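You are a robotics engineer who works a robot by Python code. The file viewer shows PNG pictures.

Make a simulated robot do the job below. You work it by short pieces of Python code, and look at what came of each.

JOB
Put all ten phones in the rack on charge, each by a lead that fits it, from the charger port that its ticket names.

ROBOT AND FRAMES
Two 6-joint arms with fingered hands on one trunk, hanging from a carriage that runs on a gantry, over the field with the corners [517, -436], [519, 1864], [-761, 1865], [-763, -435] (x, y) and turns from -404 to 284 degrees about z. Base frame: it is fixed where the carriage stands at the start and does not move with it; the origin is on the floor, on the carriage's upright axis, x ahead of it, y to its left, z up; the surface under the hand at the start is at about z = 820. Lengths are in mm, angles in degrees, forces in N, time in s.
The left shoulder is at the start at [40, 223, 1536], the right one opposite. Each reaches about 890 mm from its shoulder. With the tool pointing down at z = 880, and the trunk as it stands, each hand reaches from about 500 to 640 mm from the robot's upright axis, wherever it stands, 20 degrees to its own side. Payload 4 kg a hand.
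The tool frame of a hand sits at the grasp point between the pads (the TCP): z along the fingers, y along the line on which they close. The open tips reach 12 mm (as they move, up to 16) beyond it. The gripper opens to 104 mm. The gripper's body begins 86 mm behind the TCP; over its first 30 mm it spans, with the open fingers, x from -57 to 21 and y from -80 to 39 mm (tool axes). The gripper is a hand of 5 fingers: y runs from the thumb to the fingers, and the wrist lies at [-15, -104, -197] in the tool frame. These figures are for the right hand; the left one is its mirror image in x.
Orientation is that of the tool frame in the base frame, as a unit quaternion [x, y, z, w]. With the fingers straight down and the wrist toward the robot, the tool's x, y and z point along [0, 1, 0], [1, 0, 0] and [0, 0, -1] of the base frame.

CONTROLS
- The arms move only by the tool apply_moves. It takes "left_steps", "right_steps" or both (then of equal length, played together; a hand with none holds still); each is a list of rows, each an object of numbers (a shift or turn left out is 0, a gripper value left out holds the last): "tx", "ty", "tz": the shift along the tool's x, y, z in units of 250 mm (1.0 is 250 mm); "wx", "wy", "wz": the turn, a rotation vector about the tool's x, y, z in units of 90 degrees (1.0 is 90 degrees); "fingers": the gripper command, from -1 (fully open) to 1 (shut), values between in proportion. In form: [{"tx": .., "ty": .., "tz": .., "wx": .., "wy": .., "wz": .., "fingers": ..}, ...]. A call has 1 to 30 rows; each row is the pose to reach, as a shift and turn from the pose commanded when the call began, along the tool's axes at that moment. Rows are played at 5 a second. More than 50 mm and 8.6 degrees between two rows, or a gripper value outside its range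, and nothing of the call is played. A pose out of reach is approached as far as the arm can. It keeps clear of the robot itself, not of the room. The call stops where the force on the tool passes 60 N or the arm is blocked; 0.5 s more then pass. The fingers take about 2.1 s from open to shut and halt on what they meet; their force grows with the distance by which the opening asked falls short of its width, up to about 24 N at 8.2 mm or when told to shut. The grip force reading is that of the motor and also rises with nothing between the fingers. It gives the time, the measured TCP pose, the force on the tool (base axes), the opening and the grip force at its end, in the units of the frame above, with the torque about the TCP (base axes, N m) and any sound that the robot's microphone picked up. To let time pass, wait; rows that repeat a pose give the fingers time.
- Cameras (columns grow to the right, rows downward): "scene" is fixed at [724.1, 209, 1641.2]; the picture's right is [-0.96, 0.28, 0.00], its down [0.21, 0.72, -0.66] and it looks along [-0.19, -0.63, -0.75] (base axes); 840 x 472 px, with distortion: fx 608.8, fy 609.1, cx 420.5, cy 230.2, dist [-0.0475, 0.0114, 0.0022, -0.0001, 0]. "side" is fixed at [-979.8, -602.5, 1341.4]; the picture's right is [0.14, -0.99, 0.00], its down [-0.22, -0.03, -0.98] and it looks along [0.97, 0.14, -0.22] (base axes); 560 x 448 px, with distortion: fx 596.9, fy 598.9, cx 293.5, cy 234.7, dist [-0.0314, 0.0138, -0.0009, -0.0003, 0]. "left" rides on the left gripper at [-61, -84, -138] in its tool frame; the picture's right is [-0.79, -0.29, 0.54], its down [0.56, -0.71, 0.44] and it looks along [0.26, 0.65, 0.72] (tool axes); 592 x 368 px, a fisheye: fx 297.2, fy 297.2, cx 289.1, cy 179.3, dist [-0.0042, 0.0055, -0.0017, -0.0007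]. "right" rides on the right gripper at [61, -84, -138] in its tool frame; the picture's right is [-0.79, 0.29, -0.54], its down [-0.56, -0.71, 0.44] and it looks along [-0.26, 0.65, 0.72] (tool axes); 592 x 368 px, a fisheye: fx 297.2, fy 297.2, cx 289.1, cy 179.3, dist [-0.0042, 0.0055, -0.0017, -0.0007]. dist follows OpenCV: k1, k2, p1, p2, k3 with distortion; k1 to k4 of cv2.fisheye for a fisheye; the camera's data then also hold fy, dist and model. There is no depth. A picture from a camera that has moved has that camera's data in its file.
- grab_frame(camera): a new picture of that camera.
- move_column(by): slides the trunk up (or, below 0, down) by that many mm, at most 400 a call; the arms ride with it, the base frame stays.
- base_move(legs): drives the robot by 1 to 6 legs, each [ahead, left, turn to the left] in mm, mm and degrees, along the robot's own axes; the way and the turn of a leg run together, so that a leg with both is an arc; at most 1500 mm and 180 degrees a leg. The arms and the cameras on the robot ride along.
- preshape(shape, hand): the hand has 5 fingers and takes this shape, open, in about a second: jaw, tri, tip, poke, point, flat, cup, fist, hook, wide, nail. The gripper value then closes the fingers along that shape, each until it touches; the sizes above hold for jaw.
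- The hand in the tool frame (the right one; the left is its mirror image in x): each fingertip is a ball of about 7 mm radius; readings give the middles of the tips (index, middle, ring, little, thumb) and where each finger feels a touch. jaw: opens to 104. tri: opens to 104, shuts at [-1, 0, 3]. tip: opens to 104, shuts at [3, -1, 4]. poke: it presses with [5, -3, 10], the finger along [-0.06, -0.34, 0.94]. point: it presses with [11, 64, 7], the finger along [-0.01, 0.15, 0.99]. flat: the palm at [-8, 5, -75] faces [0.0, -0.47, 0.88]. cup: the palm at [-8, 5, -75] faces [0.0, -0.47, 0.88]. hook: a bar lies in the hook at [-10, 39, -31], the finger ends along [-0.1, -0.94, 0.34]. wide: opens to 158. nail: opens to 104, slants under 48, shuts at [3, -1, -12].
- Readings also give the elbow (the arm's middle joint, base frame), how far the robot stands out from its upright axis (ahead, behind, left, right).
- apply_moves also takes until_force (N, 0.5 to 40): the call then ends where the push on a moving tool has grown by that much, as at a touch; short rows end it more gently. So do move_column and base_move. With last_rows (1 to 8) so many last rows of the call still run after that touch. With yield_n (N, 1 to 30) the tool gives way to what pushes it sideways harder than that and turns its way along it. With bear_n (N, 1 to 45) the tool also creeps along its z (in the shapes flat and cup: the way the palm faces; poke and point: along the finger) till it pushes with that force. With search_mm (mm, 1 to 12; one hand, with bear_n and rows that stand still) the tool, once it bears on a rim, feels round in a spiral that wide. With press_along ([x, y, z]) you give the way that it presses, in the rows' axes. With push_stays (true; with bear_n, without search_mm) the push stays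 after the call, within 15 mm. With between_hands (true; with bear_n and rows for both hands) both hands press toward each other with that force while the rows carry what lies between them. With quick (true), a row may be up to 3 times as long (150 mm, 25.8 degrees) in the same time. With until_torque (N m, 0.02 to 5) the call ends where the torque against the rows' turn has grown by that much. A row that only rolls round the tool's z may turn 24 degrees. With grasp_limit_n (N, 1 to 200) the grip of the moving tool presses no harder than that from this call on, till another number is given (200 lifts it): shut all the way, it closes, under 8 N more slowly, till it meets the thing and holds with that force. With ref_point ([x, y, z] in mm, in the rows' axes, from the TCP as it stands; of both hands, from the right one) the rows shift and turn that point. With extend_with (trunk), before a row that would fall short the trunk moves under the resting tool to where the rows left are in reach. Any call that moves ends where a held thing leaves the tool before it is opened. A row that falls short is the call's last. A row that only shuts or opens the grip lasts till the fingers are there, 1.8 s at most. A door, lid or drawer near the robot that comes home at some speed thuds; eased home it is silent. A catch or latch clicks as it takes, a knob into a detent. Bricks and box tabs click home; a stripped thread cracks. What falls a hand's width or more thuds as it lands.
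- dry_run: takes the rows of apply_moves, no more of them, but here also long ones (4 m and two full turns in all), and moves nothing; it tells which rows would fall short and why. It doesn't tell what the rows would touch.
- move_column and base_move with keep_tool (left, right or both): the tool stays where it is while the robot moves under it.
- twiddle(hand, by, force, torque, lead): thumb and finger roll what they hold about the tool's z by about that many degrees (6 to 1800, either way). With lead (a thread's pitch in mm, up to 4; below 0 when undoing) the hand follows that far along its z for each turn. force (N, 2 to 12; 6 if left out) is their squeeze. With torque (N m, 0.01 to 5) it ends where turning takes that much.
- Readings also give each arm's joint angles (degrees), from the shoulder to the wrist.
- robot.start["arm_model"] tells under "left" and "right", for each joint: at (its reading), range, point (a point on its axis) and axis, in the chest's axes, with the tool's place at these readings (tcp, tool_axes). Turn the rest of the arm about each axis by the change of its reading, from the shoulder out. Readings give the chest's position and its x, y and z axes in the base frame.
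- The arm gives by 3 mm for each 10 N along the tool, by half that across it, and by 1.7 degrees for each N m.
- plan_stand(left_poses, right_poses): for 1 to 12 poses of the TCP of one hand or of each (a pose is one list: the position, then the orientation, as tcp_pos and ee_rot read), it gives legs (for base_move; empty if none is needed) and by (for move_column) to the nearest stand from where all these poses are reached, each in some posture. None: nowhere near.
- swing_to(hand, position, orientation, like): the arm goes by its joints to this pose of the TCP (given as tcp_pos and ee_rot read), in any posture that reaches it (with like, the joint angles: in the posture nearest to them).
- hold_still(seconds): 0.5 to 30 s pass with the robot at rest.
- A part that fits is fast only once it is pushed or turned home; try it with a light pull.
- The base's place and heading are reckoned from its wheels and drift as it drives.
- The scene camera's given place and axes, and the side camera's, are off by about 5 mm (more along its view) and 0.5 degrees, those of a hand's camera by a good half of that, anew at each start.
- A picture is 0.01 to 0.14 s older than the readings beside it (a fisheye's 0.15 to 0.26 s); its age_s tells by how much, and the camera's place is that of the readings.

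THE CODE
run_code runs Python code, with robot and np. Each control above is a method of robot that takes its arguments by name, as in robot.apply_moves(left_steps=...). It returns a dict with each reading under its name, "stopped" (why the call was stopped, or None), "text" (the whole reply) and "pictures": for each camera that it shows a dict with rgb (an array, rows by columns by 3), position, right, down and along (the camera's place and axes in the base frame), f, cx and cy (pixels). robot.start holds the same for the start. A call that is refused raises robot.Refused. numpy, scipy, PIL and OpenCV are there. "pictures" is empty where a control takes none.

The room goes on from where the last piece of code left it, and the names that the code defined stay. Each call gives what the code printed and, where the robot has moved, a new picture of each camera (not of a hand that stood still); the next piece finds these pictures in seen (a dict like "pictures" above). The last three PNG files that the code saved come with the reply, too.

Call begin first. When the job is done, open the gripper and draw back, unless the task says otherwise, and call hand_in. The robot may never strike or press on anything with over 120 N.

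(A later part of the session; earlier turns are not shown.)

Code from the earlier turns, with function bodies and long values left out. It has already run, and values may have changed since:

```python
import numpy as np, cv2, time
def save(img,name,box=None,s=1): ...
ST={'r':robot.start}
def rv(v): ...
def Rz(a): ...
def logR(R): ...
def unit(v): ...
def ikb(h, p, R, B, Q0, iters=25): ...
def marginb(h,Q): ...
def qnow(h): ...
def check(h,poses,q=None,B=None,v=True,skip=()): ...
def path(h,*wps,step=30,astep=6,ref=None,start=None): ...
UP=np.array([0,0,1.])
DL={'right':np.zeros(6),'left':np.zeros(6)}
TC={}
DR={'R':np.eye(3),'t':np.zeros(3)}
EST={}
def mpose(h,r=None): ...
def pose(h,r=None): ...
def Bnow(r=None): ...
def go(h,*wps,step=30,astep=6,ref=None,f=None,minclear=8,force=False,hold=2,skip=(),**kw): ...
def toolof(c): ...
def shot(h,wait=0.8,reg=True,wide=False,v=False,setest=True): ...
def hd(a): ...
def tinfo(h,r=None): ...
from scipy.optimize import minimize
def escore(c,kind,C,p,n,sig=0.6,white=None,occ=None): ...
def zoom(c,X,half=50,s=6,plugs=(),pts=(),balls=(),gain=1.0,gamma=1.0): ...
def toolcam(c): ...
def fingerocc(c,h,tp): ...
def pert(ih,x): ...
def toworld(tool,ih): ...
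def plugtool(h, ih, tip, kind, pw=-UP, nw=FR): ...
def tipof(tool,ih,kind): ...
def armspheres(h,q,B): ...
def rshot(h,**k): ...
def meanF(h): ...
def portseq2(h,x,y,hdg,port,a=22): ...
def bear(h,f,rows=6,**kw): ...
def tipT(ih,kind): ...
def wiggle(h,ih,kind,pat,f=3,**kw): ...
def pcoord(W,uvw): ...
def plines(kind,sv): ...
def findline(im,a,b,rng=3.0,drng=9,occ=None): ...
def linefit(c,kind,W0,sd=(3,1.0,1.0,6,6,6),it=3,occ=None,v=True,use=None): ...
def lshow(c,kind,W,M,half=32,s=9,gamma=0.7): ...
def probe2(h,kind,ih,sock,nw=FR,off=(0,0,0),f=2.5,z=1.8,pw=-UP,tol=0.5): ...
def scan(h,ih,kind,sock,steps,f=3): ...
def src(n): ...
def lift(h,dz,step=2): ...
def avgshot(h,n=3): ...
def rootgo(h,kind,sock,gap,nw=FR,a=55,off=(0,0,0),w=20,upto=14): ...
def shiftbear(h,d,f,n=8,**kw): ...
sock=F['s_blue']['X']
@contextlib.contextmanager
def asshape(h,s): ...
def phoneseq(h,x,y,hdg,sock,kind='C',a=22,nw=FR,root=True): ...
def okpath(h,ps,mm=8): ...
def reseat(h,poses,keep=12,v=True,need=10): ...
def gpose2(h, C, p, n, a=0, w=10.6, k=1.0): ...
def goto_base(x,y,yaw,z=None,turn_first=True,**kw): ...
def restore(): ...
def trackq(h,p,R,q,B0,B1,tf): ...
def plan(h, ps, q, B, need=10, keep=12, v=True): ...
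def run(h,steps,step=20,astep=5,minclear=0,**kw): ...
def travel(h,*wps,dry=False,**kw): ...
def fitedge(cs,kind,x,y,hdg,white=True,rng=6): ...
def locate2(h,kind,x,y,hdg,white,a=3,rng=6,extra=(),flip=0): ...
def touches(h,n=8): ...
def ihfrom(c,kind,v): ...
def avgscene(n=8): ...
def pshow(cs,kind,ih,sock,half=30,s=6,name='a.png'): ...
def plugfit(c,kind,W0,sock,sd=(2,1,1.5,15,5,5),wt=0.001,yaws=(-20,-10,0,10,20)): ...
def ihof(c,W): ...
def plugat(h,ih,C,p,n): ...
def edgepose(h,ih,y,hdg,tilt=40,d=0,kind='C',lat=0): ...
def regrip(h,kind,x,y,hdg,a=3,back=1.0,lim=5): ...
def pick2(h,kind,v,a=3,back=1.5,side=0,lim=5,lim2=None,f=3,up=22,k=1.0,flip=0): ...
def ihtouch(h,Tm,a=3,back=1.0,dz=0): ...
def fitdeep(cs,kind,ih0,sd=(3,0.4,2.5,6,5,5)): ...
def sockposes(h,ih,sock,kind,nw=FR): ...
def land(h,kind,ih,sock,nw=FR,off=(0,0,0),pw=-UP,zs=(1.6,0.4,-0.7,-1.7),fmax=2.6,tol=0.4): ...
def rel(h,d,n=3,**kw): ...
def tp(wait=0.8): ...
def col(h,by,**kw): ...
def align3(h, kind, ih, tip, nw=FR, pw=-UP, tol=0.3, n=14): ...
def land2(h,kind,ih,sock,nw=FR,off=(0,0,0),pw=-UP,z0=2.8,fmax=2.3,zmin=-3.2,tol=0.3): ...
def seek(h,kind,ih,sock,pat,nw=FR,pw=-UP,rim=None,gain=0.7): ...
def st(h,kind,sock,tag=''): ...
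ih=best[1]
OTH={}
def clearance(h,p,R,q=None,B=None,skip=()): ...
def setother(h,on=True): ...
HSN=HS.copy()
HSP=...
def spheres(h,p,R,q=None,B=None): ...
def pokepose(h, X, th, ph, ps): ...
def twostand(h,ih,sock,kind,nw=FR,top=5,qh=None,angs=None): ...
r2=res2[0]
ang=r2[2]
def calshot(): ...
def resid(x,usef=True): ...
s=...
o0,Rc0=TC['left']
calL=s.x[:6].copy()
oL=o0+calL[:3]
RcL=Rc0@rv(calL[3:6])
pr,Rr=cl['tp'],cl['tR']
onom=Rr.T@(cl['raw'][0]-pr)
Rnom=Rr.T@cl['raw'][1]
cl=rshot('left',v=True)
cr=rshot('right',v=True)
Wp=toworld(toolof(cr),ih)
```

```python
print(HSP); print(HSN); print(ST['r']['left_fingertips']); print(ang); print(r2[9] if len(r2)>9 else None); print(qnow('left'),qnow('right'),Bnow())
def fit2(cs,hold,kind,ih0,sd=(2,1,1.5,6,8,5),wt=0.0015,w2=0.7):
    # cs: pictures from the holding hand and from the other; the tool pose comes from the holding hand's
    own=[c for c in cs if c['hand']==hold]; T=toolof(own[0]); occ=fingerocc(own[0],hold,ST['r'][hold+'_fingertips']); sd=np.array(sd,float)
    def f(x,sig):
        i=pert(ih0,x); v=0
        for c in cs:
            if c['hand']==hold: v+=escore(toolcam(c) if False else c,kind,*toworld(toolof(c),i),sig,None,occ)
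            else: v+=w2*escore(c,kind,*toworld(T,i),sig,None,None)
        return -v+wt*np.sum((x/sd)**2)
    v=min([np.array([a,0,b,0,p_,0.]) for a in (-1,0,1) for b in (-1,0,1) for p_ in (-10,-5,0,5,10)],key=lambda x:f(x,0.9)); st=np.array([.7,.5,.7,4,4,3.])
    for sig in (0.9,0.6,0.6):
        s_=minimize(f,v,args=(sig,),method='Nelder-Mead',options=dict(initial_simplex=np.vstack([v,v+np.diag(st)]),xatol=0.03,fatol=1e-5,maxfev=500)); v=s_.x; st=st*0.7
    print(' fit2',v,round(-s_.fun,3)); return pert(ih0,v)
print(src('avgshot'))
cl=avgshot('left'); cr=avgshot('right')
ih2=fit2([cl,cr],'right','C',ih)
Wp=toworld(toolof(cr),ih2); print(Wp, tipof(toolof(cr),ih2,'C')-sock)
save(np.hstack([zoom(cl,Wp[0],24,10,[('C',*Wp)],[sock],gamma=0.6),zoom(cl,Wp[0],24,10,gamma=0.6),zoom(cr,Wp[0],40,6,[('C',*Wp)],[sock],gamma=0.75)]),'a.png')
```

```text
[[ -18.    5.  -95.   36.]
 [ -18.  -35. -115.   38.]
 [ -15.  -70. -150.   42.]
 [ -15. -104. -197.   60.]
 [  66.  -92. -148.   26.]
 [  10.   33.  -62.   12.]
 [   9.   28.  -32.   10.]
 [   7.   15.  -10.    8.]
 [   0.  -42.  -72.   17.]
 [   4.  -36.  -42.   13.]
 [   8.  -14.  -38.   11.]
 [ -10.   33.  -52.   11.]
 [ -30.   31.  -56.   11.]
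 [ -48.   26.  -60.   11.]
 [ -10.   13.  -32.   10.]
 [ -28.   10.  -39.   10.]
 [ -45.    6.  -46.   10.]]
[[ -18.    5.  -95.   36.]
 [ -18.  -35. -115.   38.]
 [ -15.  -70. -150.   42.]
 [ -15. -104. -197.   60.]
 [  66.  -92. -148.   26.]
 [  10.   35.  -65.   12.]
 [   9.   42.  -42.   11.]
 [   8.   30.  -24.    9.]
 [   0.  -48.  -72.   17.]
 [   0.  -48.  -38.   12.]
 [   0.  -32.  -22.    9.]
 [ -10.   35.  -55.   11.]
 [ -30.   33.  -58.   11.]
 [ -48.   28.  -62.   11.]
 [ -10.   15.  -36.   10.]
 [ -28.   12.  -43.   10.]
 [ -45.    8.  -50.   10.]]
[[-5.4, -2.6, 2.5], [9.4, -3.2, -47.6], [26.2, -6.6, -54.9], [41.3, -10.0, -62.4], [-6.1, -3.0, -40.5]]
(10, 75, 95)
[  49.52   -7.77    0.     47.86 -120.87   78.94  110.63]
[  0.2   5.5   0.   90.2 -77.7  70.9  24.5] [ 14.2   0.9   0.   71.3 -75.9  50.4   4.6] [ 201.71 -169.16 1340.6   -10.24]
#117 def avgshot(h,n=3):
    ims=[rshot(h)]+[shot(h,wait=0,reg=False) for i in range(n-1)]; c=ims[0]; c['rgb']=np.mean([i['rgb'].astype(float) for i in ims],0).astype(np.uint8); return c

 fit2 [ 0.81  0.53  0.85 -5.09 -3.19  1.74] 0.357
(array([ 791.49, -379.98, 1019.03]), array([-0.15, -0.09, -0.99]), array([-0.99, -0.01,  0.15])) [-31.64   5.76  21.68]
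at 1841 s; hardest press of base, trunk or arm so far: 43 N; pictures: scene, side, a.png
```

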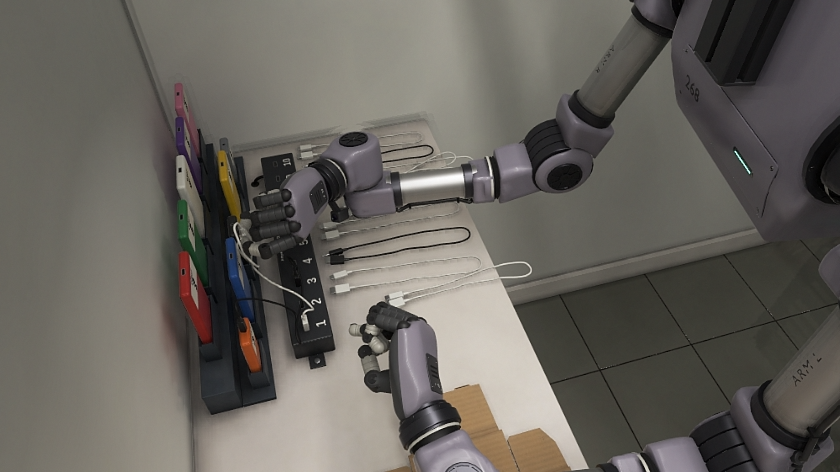

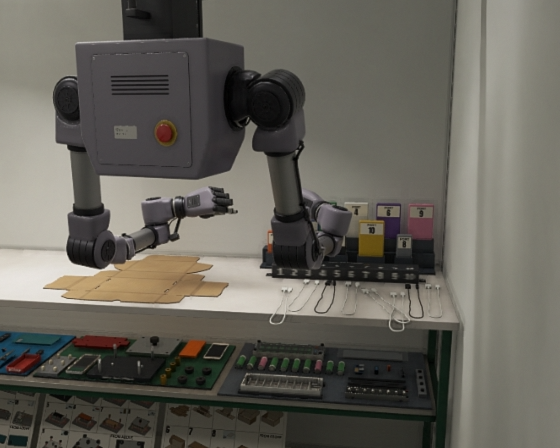

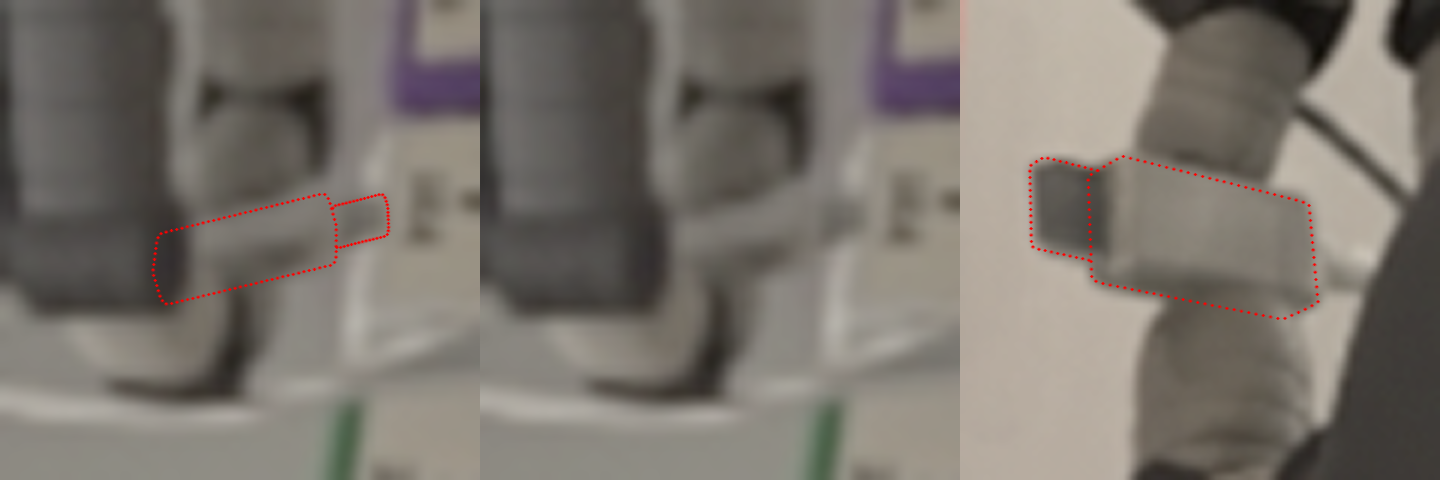

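```python
def pokepose(h,X,th,ph,ps):
    # fingertip middle at X; the finger leans th from upright toward azimuth ph; the wrist side points to azimuth ps
    sx=1 if h=='right' else -1; fT=unit([-0.06*sx,-0.34,0.94]); yT=unit(np.array([0,-1.,0])-fT*(-fT[1])); tipc=np.array([5.3*sx,-2.4,2.5])
    f=-(UP*np.cos(np.radians(th))+hd(ph)*np.sin(np.radians(th))); y=unit(hd(ps)-f*(f@hd(ps)))
    R=np.stack([f,y,np.cross(f,y)],1)@np.stack([fT,yT,np.cross(fT,yT)],1).T
    return np.array(X,float)-R@tipc,R
HSP[5]=[10,30,-62,12]; HSP[6]=[8,17,-35,10]; HSP[7]=[6.5,5,-14,8]
ih=ih2; h='right'; L='left'
for n in ['check','path','plugtool','trackq','twostand','jgo','transit','choose','_clear0']: print(src(n))
```

```text
#9 def check(h,poses,q=None,B=None,v=True,skip=()):
    q=qnow(h) if q is None else q; B=Bnow() if B is None else B; mm=1e9; cl=(1e9,); bad=None; jump=0
    for i,(p,R) in enumerate(poses):
        Q,E=ikb(h,p,R,B,q,30); jump=max(jump,np.abs(Q[0]-q).max()); q=Q[0]
        if E[0]>1.5 and bad is None: bad=(i,round(E[0]))
        mm=min(mm,marginb(h,Q)[0]); c=clearance(h,p,R,q,B,skip)
        if c[0]<cl[0]: cl=c+(i,)
    o=dict(n=len(poses),bad=bad,margin=round(mm),jump=round(jump),clear=cl,q=np.round(q))
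    if v: print(o)
    return o

#9 def path(h,*wps,step=30,astep=6,ref=None,start=None):
    p,R=pose(h) if start is None else start; out=[]
    for w in wps:
        p1=np.array(w[0],float); R1=R if w[1] is None else w[1]
        out+=interp(p,R,p1,R1,step,astep,ref); p,R=p1,R1
    return out

#39 def plugtool(h,ih,tip,kind,pw=-UP,nw=FR):
    # tool pose that puts the held plug's tip end at tip, axis pw, face nw
    C,p,n=ih; M=np.stack([p,np.cross(n,p),n],1); pw=unit(pw); nw=unit(nw-pw*(pw@nw)); W_=np.stack([pw,np.cross(nw,pw),nw],1); R=W_@M.T
    return np.array(tip,float)-R@(C+p*(PL[kind]['L']/2+PL[kind]['l'])),R

#157 def trackq(h,p,R,q,B0,B1,tf):
    m=99; oh=other(h); qo=qnow(oh)
    for B in bpath(B0,np.array(B1,float),tf):
        Q,E=ikb(h,p,R,B,q,20)
        if E[0]>1.5 or np.abs(Q[0]-q).max()>35: return -1,q
        q=Q[0]; m=min(m,marginb(h,Q)[0],abs(q[5])*1.5,armclear(h,Q,B[None])[0]/2,tclear(oh,qo,B)-20,bodyclear(B)-20)
    return m,q

#204 def twostand(h,ih,sock,kind,nw=FR,top=5,qh=None,angs=None):
    o=other(h); sg=1 if h=='right' else -1; G=GRID[h]; G=G[(G[:,3]>=-40)&(G[:,3]<=20)&(G[:,0]>=100)] if h=='right' else G[(G[:,3]<=0)&(G[:,3]>=-90)&(G[:,0]>=100)]
    hp=[plugtool(h,ih,sock+25*nw+[0,0,22],kind,nw=nw)]+sockposes(h,ih,sock,kind,nw)
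    A=[a for a in stands(h,hp,G,[qnow(h) if qh is None else qh],v=False) if a[0]>=15 and bodyclear(a[1])>40]; Bs=np.array([a[1] for a in A]); res=[]
    Ch,rh=spheres(h,*hp[2])
    for th,ph,ps in angs or [(th,ph,ph+d) for th in (15,30) for ph in (60*sg,90*sg,120*sg) for d in (-45,0,45,90)]:
        g=pokepose(o,sock+[0,0,39],th,ph,ps); g2=pokepose(o,sock+[0,0,33],th,ph,ps); g0=pokepose(o,sock+[-15,sg*30,110],th,ph,ps); Co,ro=spheres(o,*g2)
        hc=(np.linalg.norm(Co[:,None]-Ch[None],axis=2)-ro[:,None]-rh[None]).min(); ec=_clear0(o,*g2)[0]
        if hc<8 or ec<8: continue
        for b in stands(o,[g0,g,g2],Bs,seedsfor(o),v=False)[:40]:
            a=A[int(np.argmin(np.abs(Bs-b[1]).sum(1)))]; C1,r1=spheres(h,*hp[2],a[6],a[1]); C2,r2=spheres(o,*g2,b[6],b[1])
            ac=(np.linalg.norm(C2[:,None]-C1[None],axis=2)-r2[:,None]-r1[None]); ac=min(ac[17:].min(),ac[:,17:].min())
            res.append((min(a[0],b[0],ac/1.5,hc*1.5+5,ec*1.5+5)-th/15,b[1],(th,ph,ps),round(a[0]),round(b[0]),round(hc),round(ec),round(ac),a[5],b[5]))
    res.sort(key=lambda r:-r[0])
    for r in res[:top]: print(round(r[0]),*r[1:8],np.round(r[8][JI]).astype(int),np.round(r[9][JI]).astype(int))
    return res

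#71 def jgo(h,q1,**k):
    q1=np.array(q1,float); q0=qnow(h); EST[h]=None
    if q0[5]*q1[5]<0 or abs(q0[5])<14:
        sg=np.sign(q1[5]); d=q1[5]-q0[5]; sa=np.clip((-sg*20-q0[5])/d,0,1); sb=np.clip((sg*20-q0[5])/d,0,1)
        if sa>0.03: jrows(h,q0+(q1-q0)*sa)
        qb=q0+(q1-q0)*sb; cl=jline(h,qnow(h),qb,Bnow())
        if cl<25: raise RuntimeError('swing too close %s'%cl)
        swing(h,*armspheres(h,qb,Bnow()),qb)
        if sb>0.99: return
    jrows(h,q1)

#71 def transit(h,B1,q1,minc=28,dry=False):
    B0=Bnow(); B1=np.array(B1,float); q0=qnow(h); q1=np.array(q1,float); oh=other(h); qo=qnow(oh); same=np.abs(B1-B0).max()<6
    def both(hh,q,B): return np.array([clearance(hh,*armspheres(hh,q,B),q,B)[0],tclear(hh,q,B)])
    def jl(a,b,B): return np.min([both(h,a+(b-a)*s,B) for s in np.linspace(0,1,14)[1:]],0)
    cap=np.minimum(np.minimum(both(h,q0,B0),both(h,q1,B1)),[80,60]); w0,w1,wm=q0[4:],q1[4:],(q0[4:]+q1[4:])/2
    up=lambda q,d,e:np.array([q[0]+e,q[1],0,min(q[3]+d,136),*q[4:]])
    cands=[[q0],[q1]]+[[up(q,d,e)] for q in (q0,q1,(q0+q1)/2) for d,e in ((25,5),(25,-20),(45,-30))]
    for arm in ([-30,15,0,120],[-45,20,0,125],[-10,10,0,125],[-45,45,0,110]): cands+=[[np.array([*arm,*w0]),np.array([*arm,*w1])]]
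    best=None
    for i,ms in enumerate(cands):
        if any(abs(m[5])<20 for m in ms) and i>1: continue
        a=jl(q0,ms[0],B0) if i else np.array([999.,999]); b=jl(ms[-1],q1,B1) if i!=1 else np.array([999.,999])
        if len(ms)>1: a=np.minimum(a,jl(ms[0],ms[1],B0))
        for tf in ((True,) if same else (True,False)):
            L=[] if same else bpath(B0,B1,tf)
            c=np.min([a,b]+[np.minimum(np.minimum(both(h,ms[-1],B),both(oh,qo,B)),bodyclear(B)) for B in L[1:]],0)
            s=np.minimum(c,cap).sum()-(0 if i<2 else 3*len(ms))
            if best is None or s>best[0]: best=(s,c,i,ms,tf)
    s,c,i,ms,tf=best; print('transit via',i,'clear',np.round(c),'cap',np.round(cap))
    if c[0]<min(minc,cap[0]-4) or c[1]<min(5,cap[1]-10): raise RuntimeError('transit too close')
    if dry: return
    if i:
        for m in ms: jgo(h,m)
    if not same: goto_base(B1[0],B1[1],B1[3],B1[2],tf)
    if i!=1: jgo(h,q1)
    EST[h]=None

#71 def choose(h,poses,keep=14,v=True,Bs=None):
    q0=qnow(h); pen=lambda o:(0 if o[5][5]*q0[5]>0 else 6)
    cur=stands(h,poses,Bnow()[None],np.vstack([q0[None],seedsfor(h)]),v=False); cur.sort(key=lambda o:-(min(o[0],25)-pen(o)))
    if cur and cur[0][0]>=keep: o=cur[0]
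    else:
        out=stands(h,poses,GRID[h] if Bs is None else Bs,seedsfor(h),v=False); B0=Bnow()
        out.sort(key=lambda o:-(min(o[0],30)-pen(o)/2-np.linalg.norm(o[1][:3]-B0[:3])/150-abs(o[1][3]-B0[3])/20)); o=None
        for cand in out[:300]:
            if bodyclear(cand[1])>40 and tclear(other(h),STOW[other(h)],cand[1])>50: o=cand; break
        if o is None: raise RuntimeError('no stand (%d raw)'%len(out))
    if v: print('stand',round(o[0]),o[1],'margin',round(o[2]),'clear',round(o[3]),'q5',round(o[4]),np.round(o[5][JI]).astype(int),np.round(o[6][JI]).astype(int))
    return o[1],o[5]

None
at 1841 s; hardest press of base, trunk or arm so far: 43 N; pictures: none, as the robot has not moved
```

```python
setother('right',True)
gR=[plugtool(h,ih,sock+[-20,4,18],'C'),plugtool(h,ih,sock+[0,0,10],'C'),plugtool(h,ih,sock+[0,0,-7],'C')]
check(h,path(h,*gR,step=8,astep=4))
# left hand against the right hand as it will stand
qR=qnow(h); 
Q,E=ikb(h,*plugtool(h,ih,sock+[0,0,-1],'C'),Bnow(),qR,60); print(Q[0],E)
OTH['left']=spheres(h,*plugtool(h,ih,sock+[0,0,-1],'C'),Q[0],Bnow())
for a_ in [ang,(15,90,110),(20,90,90),(5,75,95)]:
    gl=[pokepose(L,sock+[-15,30,110],*a_),pokepose(L,sock+[0,0,60],*a_),pokepose(L,sock+[0,0,39],*a_)]
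    q=r2[9]; 
    for g in gl:
        Q,E=ikb(L,*g,Bnow(),q,80); q=Q[0]; print(a_,np.round(q),np.round(E,1),round(marginb(L,Q)[0]),clearance(L,*g,q,Bnow()))
print(pose(L), gl[0])
```

```text
{'n': 9, 'bad': None, 'margin': 21, 'jump': 7, 'clear': (-5.9, 'blue', 10, 8), 'q': array([ 21.,  -2.,   0.,  51., -57.,  58., -20.])}
[ 20.67  -1.64   0.    52.36 -57.55  57.5  -18.92] [0.01]
(10, 75, 95) [  50.   -8.    0.   48. -121.   78.  111.] [0.1] 15 (28.6, 'wallx', 3)
(10, 75, 95) [  56.  -10.    0.   26. -118.   69.   98.] [0.] 13 (13.6, 'wallx', 3)
(10, 75, 95) [  56.  -10.    0.   21. -116.   67.   93.] [0.1] 13 (13.6, 'wallx', 3)
(15, 90, 110) [  39.  -10.    0.   65. -125.   68.  123.] [0.] 13 (45.7, 'wallx', 13)
(15, 90, 110) [  41.  -12.    0.   50. -122.   60.  112.] [0.2] 11 (25.3, 'hand15', 7)
(15, 90, 110) [  41.  -12.    0.   47. -119.   58.  108.] [0.] 11 (12.0, 'hand6', 9)
(20, 90, 90) [  49.   -8.    0.   41. -109.   78.   97.] [0.2] 15 (19.6, 'wallx', 3)
(20, 90, 90) [  59.  -10.    0.   13. -103.   70.   78.] [0.2] 11 (4.6, 'wallx', 3)
(20, 90, 90) [ 65. -10.   0.   2. -98.  68.  68.] [40.3] 0 (4.6, 'wallx', 3)
(5, 75, 95) [  51.   -9.    0.   49. -127.   80.  113.] [0.] 14 (30.9, 'wallx', 3)
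(5, 75, 95) [  56.  -11.    0.   29. -124.   70.  101.] [0.] 12 (15.9, 'wallx', 3)
(5, 75, 95) [  56.  -11.    0.   24. -123.   67.   97.] [0.] 12 (15.7, 'hand15', 7)
(array([ 682.98, -191.5 , 1028.01]), array([[ 0.43, -0.62,  0.66],
       [ 0.17, -0.66, -0.73],
       [ 0.89,  0.42, -0.18]])) (array([ 811.02, -358.1 , 1092.17]), array([[ 0.99,  0.09, -0.05],
       [ 0.06, -0.91, -0.42],
       [-0.09,  0.42, -0.91]]))
at 1841 s; hardest press of base, trunk or arm so far: 43 N; pictures: none, as the robot has not moved
```

```python
go(h,plugtool(h,ih,sock+[-15,3,16],'C'),plugtool(h,ih,sock+[0,0,10],'C'),step=6,astep=3,minclear=-8)
cr=avgshot('right'); cl=avgshot('left')
ih2=fit2([cl,cr],'right','C',ih,sd=(1.5,1,1,4,6,4))
Wp=toworld(toolof(cr),ih2); print(Wp, tipof(toolof(cr),ih2,'C')-sock)
save(np.hstack([zoom(cl,Wp[0],24,10,[('C',*Wp)],[sock],gamma=0.6),zoom(cl,Wp[0],24,10,gamma=0.6),zoom(cr,Wp[0],40,6,[('C',*Wp)],[sock],gamma=0.75)]),'a.png')
setother('left',True)
```

```text
fit2 [-0.2  -0.24 -0.21 -3.12 -1.92  1.53] 0.351
(array([ 820.55, -386.6 , 1007.28]), array([-0.04, -0.03, -1.  ]), array([-1.  , -0.06,  0.04])) [-0.5   0.21  9.68]
at 1844 s; hardest press of base, trunk or arm so far: 43 N; pictures: scene, right, side, a.png
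```

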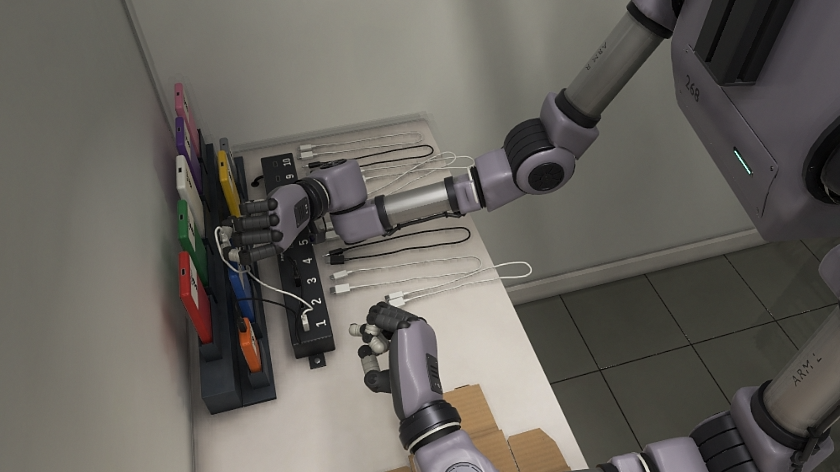

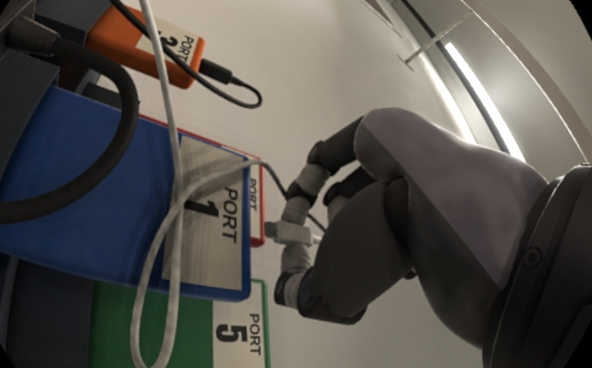

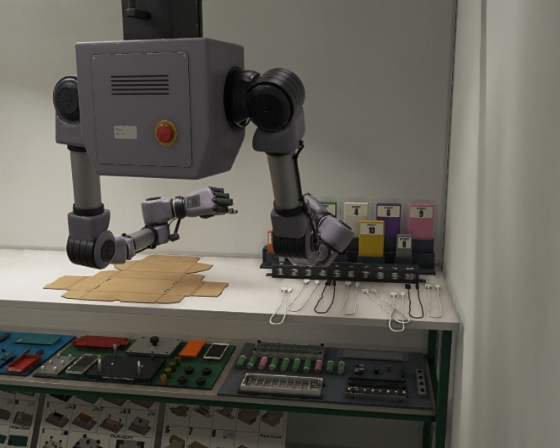

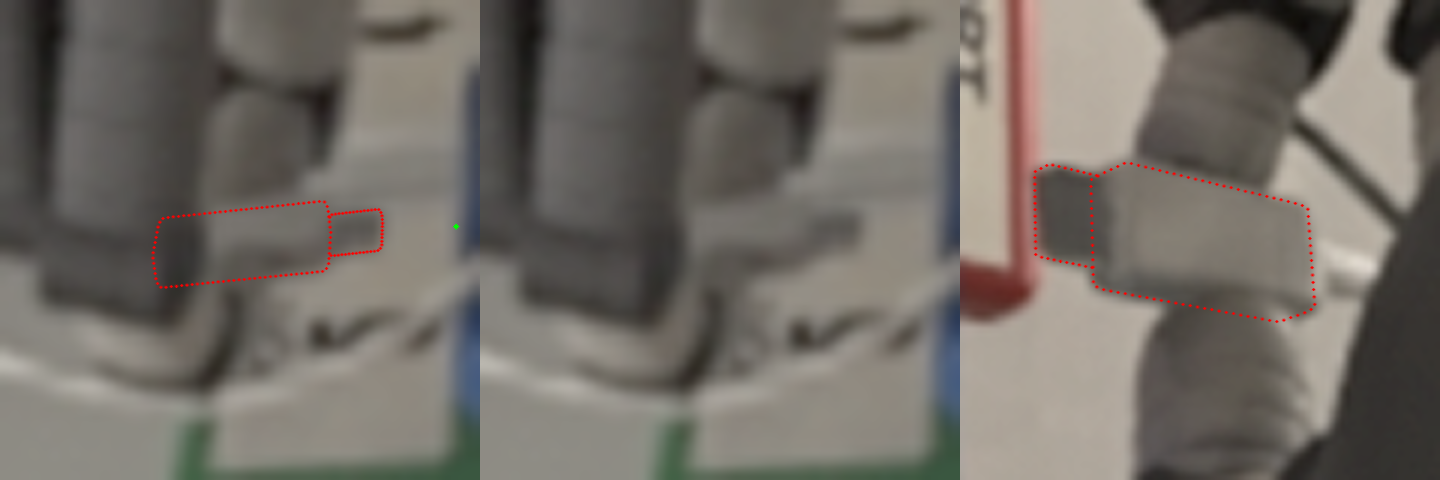

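```python
ih=ih2; OTH['right']=None
cr,e,d,tot=land2(h,'C',ih,sock)
cl=avgshot('left'); cr=avgshot('right'); tinfo(h)
Wp=toworld(toolof(cr),ih)
save(np.hstack([zoom(cl,Wp[0],24,10,[('C',*Wp)],[sock],gamma=0.6),zoom(cl,Wp[0],24,10,gamma=0.6),zoom(cr,Wp[0],40,6,[('C',*Wp)],[sock],gamma=0.75)]),'a.png')
```

```text
land [0 0] 11 [([0.1, -0.1, 0.2], [-0.1, 0.2, 0.9]), ([0.4, -0.1, -0.3], [0.0, 0.0, 2.3])] d -0.4
r w 4.8 g 10.6 F [0.28, -0.25, 2.08] I [7.7, 6.9, -11.9] T [-2.6, -11.8, -13.4] touch [[5.2, 3.4, -11.4], None, None, None, [-0.8, -6.9, -12.7]] []
at 1865 s; hardest press of base, trunk or arm so far: 43 N; pictures: scene, right, left, side, a.png
```

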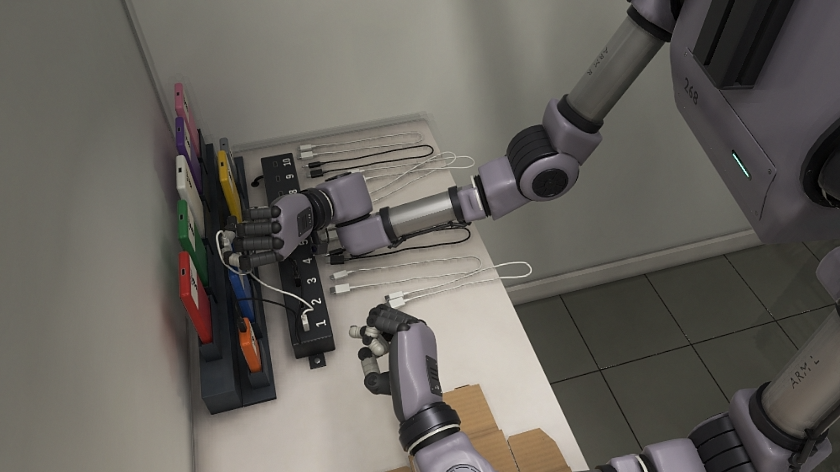

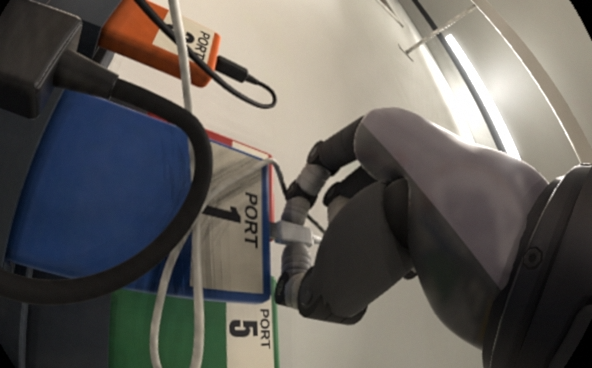

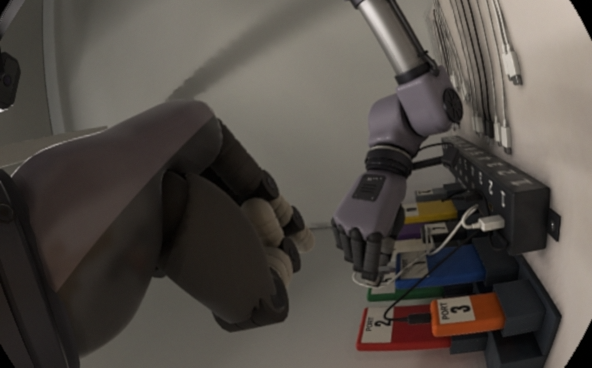

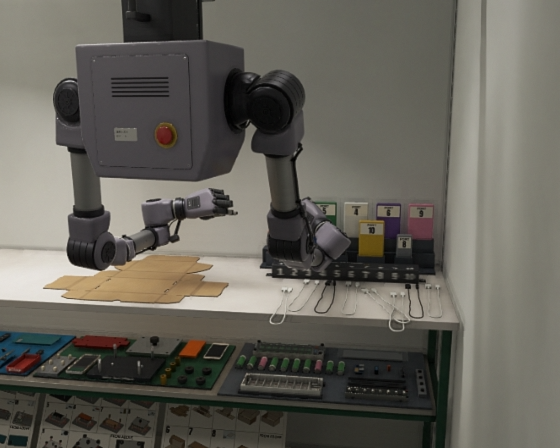

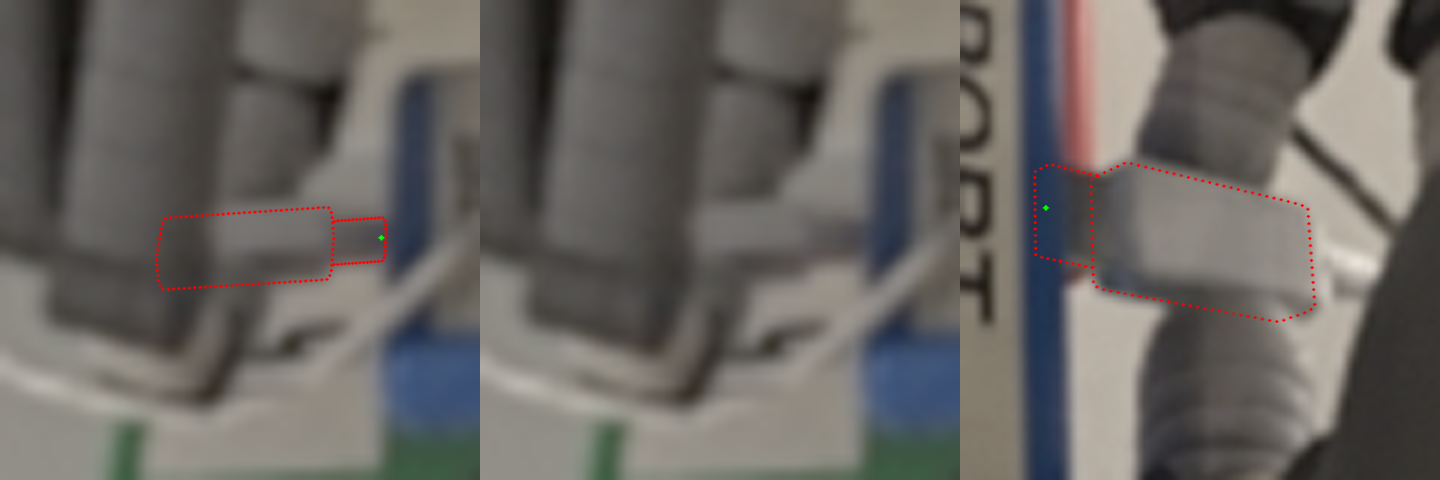

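```python
col(h,-tot)
for off in [(-0.5,-0.8),(0.6,-0.7),(-0.6,0.2),(0.9,0.2)]:
    cr,e,d,tot=land2(h,'C',ih,sock,off=(off[0],off[1],0))
    if d<-1.2: break
    col(h,-tot)
cl=avgshot('left'); cr=avgshot('right'); tinfo(h)
Wp=toworld(toolof(cr),ih)
save(np.hstack([zoom(cl,Wp[0],24,10,[('C',*Wp)],[sock],gamma=0.6),zoom(cl,Wp[0],24,10,gamma=0.6),zoom(cr,Wp[0],40,6,[('C',*Wp)],[sock],gamma=0.75)]),'a.png')
```

```text
land [-0.5 -0.8] 1 [([-0.0, -1.1, -0.4], [0.3, 0.2, 1.4]), ([0.3, -1.1, -0.9], [0.4, 0.3, 2.1]), ([0.3, -0.9, -1.3], [0.7, 0.4, 3.6])] d -0.6
 land [ 0.6 -0.7] 3 [([0.8, -0.7, -0.3], [-0.2, 0.3, 0.7]), ([1.0, -0.8, -0.8], [-0.1, 0.4, 2.0]), ([0.8, -0.6, -1.5], [0.1, 0.5, 2.5])] d -1.5
r w 4.8 g 10.8 F [0.26, -0.02, 2.59] I [7.7, 6.9, -11.9] T [-2.6, -11.8, -13.4] touch [[6.4, 4.4, -12.1], None, None, None, [-0.3, -7.1, -13.3]] []
at 1883 s; hardest press of base, trunk or arm so far: 43 N; pictures: scene, side, a.png
```

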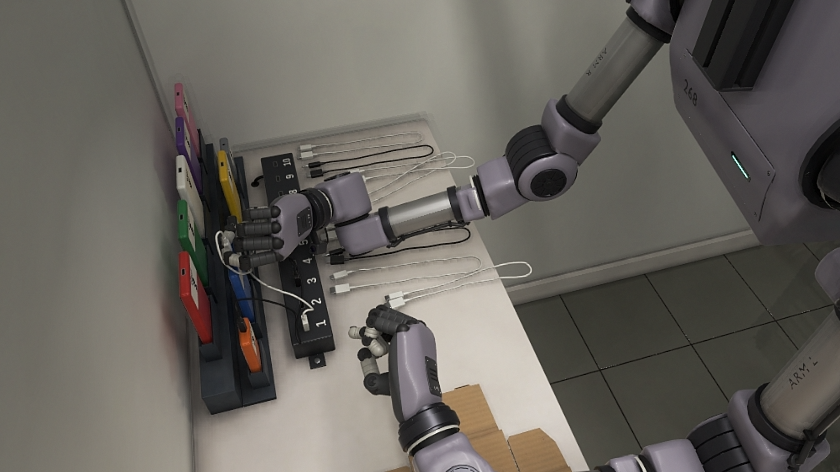

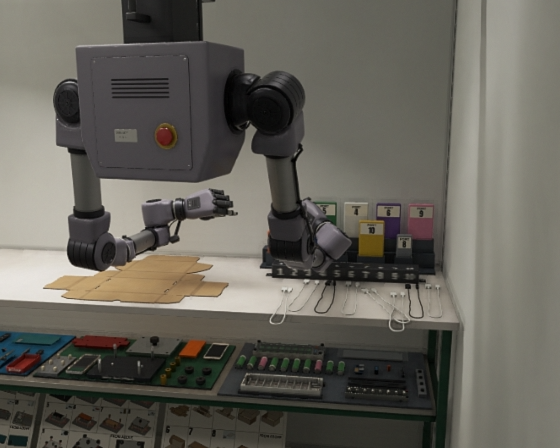

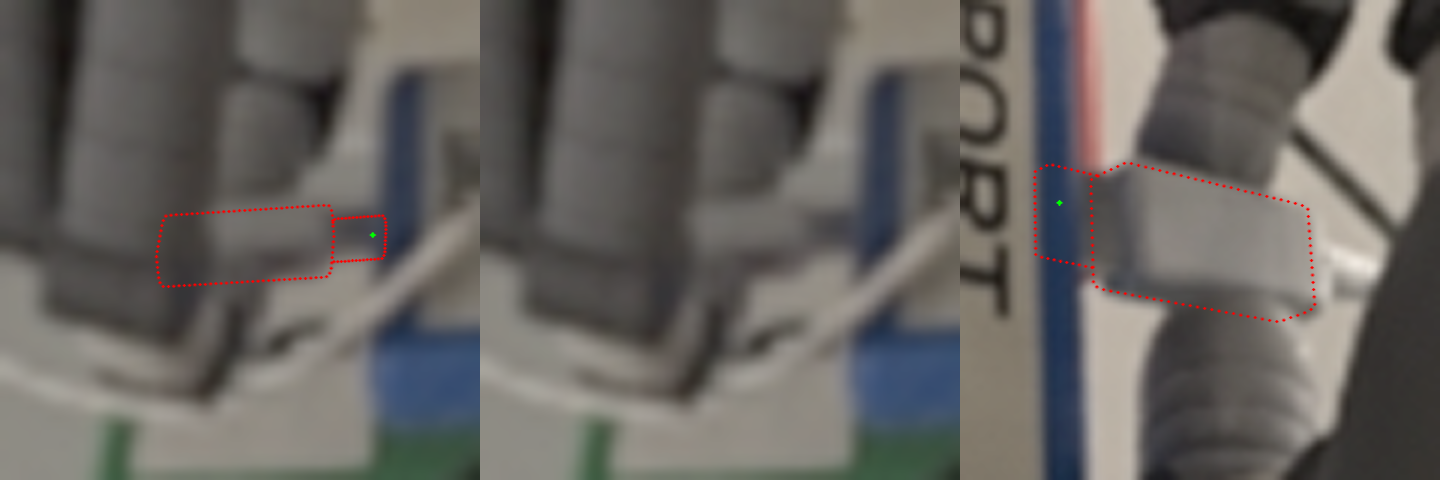

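```python
F0=np.array([0,-0.4,0.])
for i in range(3):
    col(h,-0.8); c_=rshot(h,wait=0.7); e=tipof(toolof(c_),ih,'C')-sock; Fm=meanF(h); print(np.round(e,1),np.round(Fm,1),ST['r']['right_fingertips'][0],ST['r']['right_fingertips'][4],ST['r']['right_grip_width'])
    if Fm[2]>3.6: break
cl=avgshot('left'); cr=avgshot('right'); tinfo(h)
Wp=toworld(toolof(cr),ih)
save(np.hstack([zoom(cl,Wp[0],24,10,[('C',*Wp)],[sock],gamma=0.6),zoom(cl,Wp[0],24,10,gamma=0.6),zoom(cr,Wp[0],40,6,[('C',*Wp)],[sock],gamma=0.75)]),'a.png')
```

```text
[ 1.2 -0.6 -1.7] [-0.   0.3  2.6] [7.7, 6.9, -11.9] [-2.6, -11.8, -13.4] 4.8
[ 1.9 -0.6 -2.3] [-0.3  0.4  4.4] [7.7, 6.9, -11.9] [-2.6, -11.8, -13.4] 4.8
r w 4.8 g 10.7 F [0.06, 0.28, 4.65] I [7.7, 6.9, -11.9] T [-2.6, -11.8, -13.4] touch [[4.9, 3.9, -12.2], None, None, None, [-0.4, -6.5, -12.4]] []
at 1888 s; hardest press of base, trunk or arm so far: 43 N; pictures: scene, side, a.png
```

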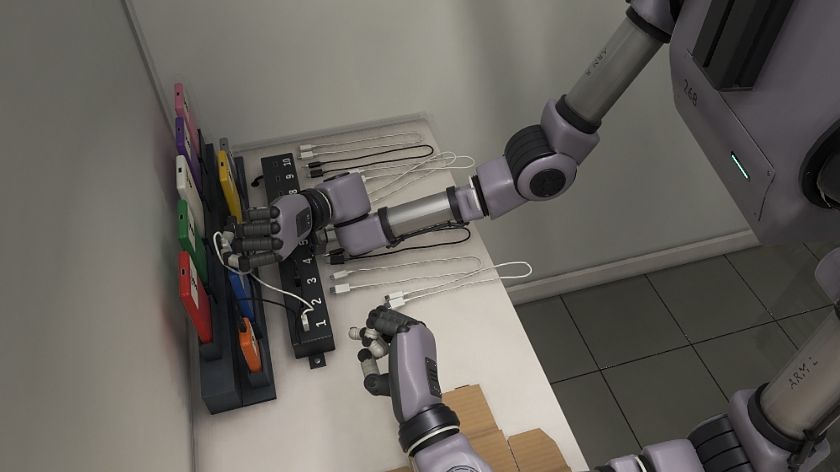

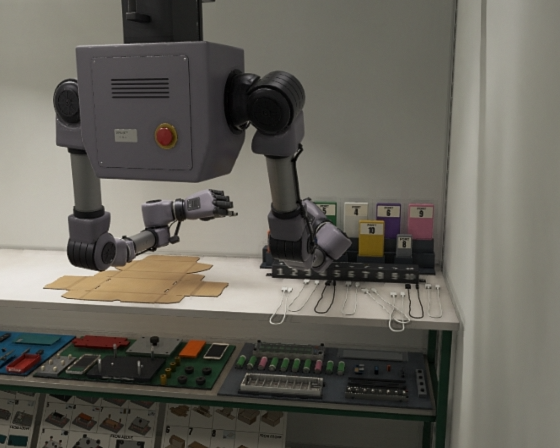

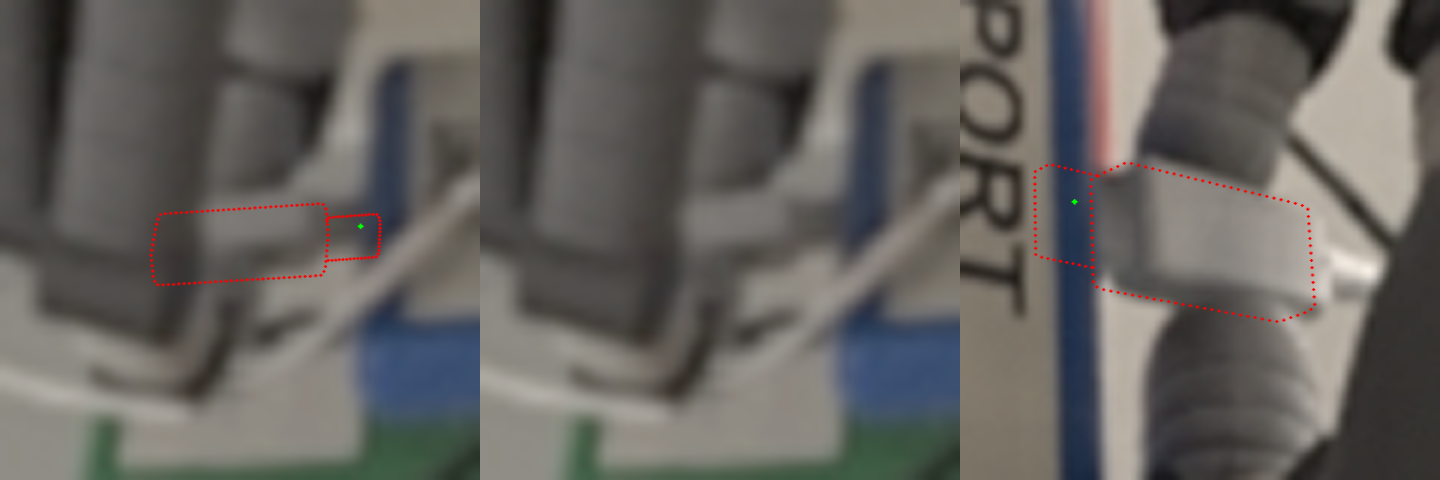

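```python
ih3=fit2([cl,cr],'right','C',ih,sd=(2,1.5,1.5,6,10,5))
Wp=toworld(toolof(cr),ih3); print(Wp, tipof(toolof(cr),ih3,'C')-sock)
print('cam',cl['position']-sock,cr['position']-sock)
cl0,cr0=cl,cr
col(h,1.2); cl=avgshot('left'); cr=avgshot('right'); tinfo(h)
ih4=fit2([cl,cr],'right','C',ih,sd=(2,1.5,1.5,6,10,5))
W4=toworld(toolof(cr),ih4); print(W4, tipof(toolof(cr),ih4,'C')-sock)
sc_=avgscene()
pts=[sock,sock+[0,36,0],sock+[0,-36,0]]
save(np.vstack([np.hstack([zoom(cl0,Wp[0],24,10,[('C',*Wp)],pts,gamma=0.6),zoom(cl0,Wp[0],24,10,gamma=0.6),zoom(cr0,Wp[0],40,6,[('C',*Wp)],[sock],gamma=0.75)]),
 np.hstack([zoom(cl,W4[0],24,10,[('C',*W4)],pts,gamma=0.6),zoom(sc_,W4[0],24,10,[('C',*W4)],pts,gamma=0.6),zoom(cr,W4[0],40,6,[('C',*W4)],[sock],gamma=0.75)])]),'a.png')
```

```text
fit2 [-0.1   0.46  0.72  3.57 -3.69 -1.62] 0.286
(array([ 821.58, -388.3 ,  995.41]), array([-0.06,  0.03, -1.  ]), array([-1.  ,  0.06,  0.07])) [ 0.01 -0.47 -2.17]
cam [-201.47  336.95  -22.89] [-113.31  -50.71  -84.98]
r w 4.8 g 10.9 F [0.08, 0.48, 3.63] I [7.7, 6.9, -11.9] T [-2.6, -11.8, -13.4] touch [[4.7, 4.2, -12.3], None, None, None, [0.3, -7.2, -12.5]] [] 
 fit2 [-0.15  0.3   0.32  0.08 -3.87  1.34] 0.281
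(array([ 821.58, -388.02,  995.53]), array([-0.07, -0.02, -1.  ]), array([-1.  , -0.01,  0.07])) [-0.02 -1.16 -2.05]
at 1890 s; hardest press of base, trunk or arm so far: 43 N; pictures: scene, side, a.png
```

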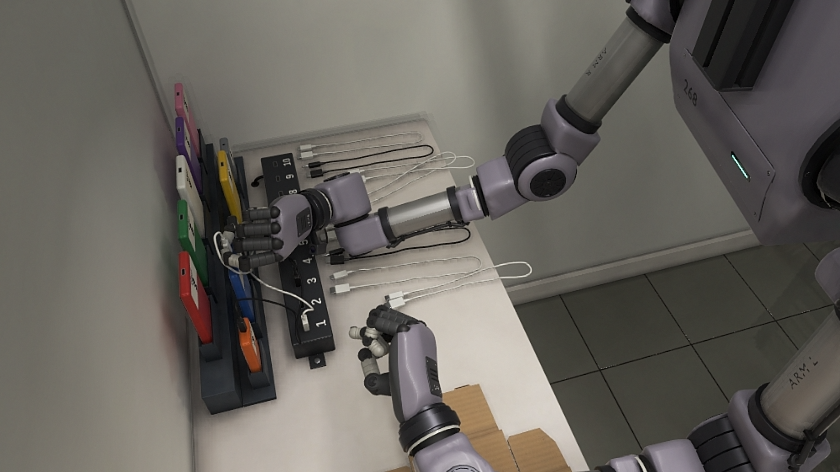

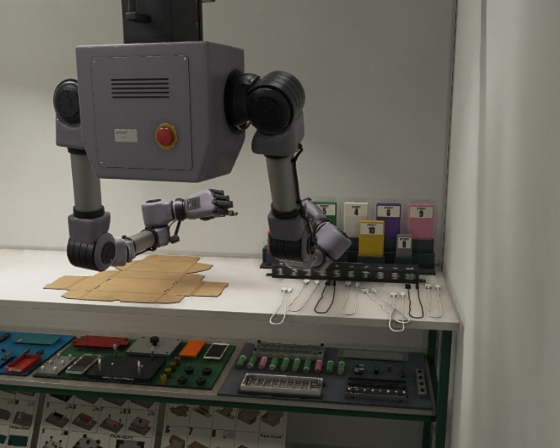

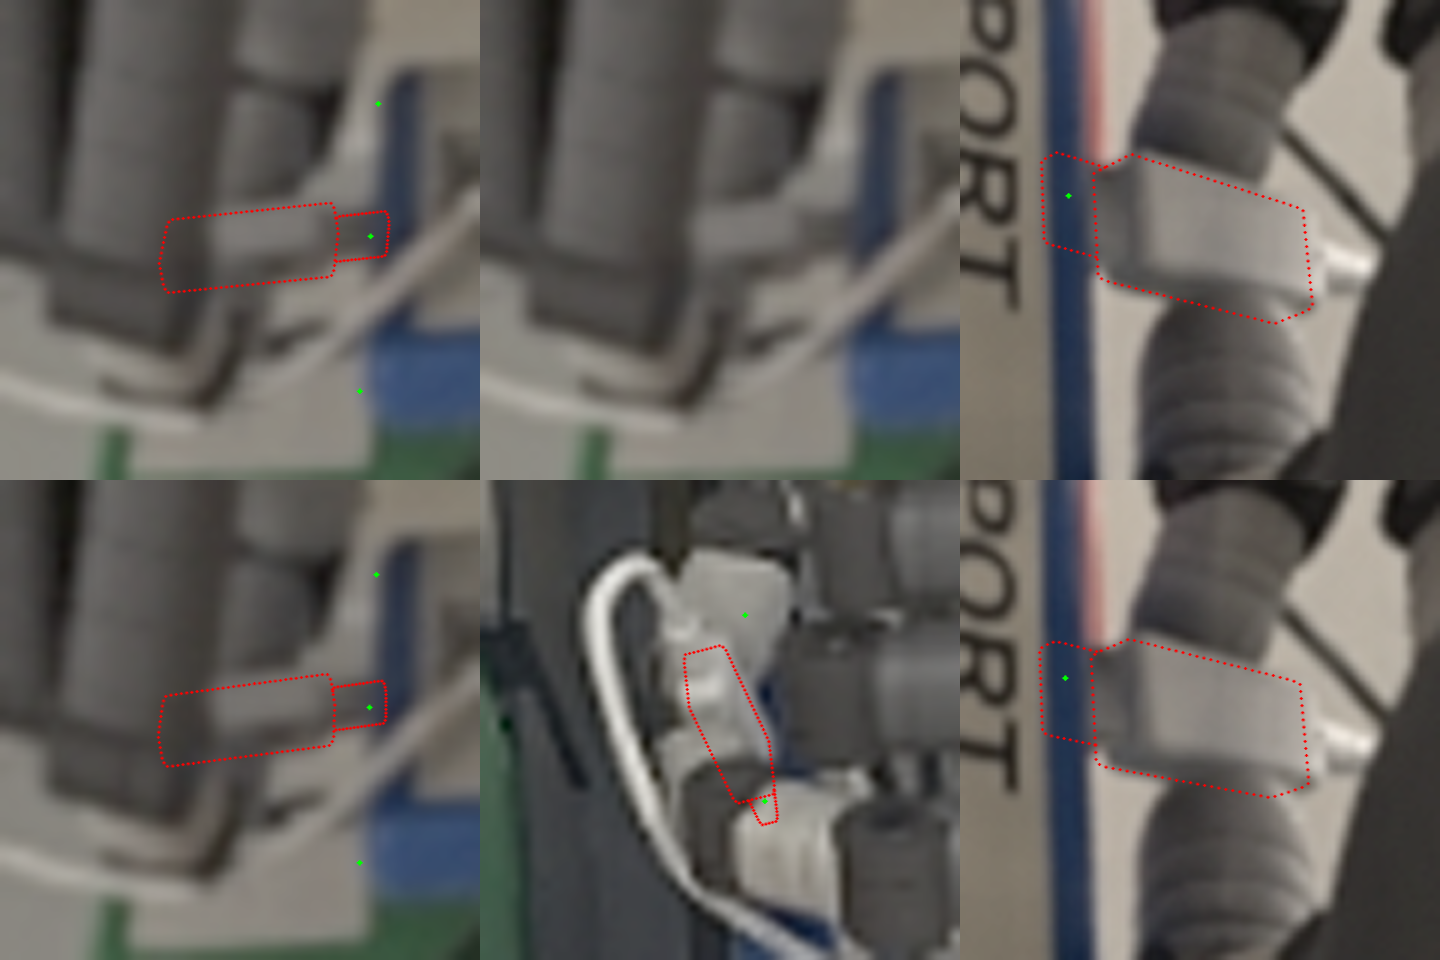

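```python
col(h,0.8); print(meanF(h)); cr=rshot(h)
setother('left',True)
gl=pokepose(L,sock+[-15,30,110],*ang); Q,E=ikb(L,*gl,Bnow(),r2[9],80); q1=Q[0]; print(np.round(q1),E)
q0=qnow(L)
print([clearance(L,*armspheres(L,q0+(q1-q0)*s_,Bnow()),q0+(q1-q0)*s_,Bnow()) for s_ in np.linspace(0,1,9)])
print(src('jrows')); print(src('meanF')); print(src('tinfo'))
```

```text
[0.2 0.3 2.1]
[  50.   -8.    0.   48. -121.   79.  112.] [0.04]
[(106.6, 'table', 4), (103.8, 'table', 19), (104.2, 'table', 19), (89.0, 'hand5', 7), (67.2, 'hand6', 7), (51.0, 'hand6', 7), (45.7, 'hand12', 7), (43.1, 'wallx', 3), (28.6, 'wallx', 3)]
#71 def jrows(h,q1):
    ps,cl=jposes(h,[q1],step=30,astep=6.5); c0=clearance(h,*pose(h),qnow(h),Bnow())[0]
    if cl[0]<min(20,c0-5): raise RuntimeError('joint path too close %s'%(cl,))
    r=play(h,ps+[ps[-1]]*2); e=qnow(h)-q1
    if np.abs(e).max()>14: raise RuntimeError('joints off %s asked %s %s'%(np.round(qnow(h)),np.round(q1),rest(r)))

#87 def meanF(h):
    r=ST['r']; return np.array(r.get(h+'_mean force',r[h+'_contact_force']),float)

#25 def tinfo(h,r=None):
    r=r or ST['r']; t=r[h+'_fingertips']
    snd=[l for l in r['text'].split('\n') if any(w in l for w in ('sound','heard','click','thud','sank','felt','search','first touch'))]
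    print(h[0],'w',r[h+'_grip_width'],'g',r[h+'_grip_force'],'F',r.get(h+'_mean force',r[h+'_contact_force']),'I',t[0],'T',t[4],'touch',r.get(h+'_touch'),snd,r['stopped'] or '')
at 1891 s; hardest press of base, trunk or arm so far: 43 N; pictures: scene, side
```

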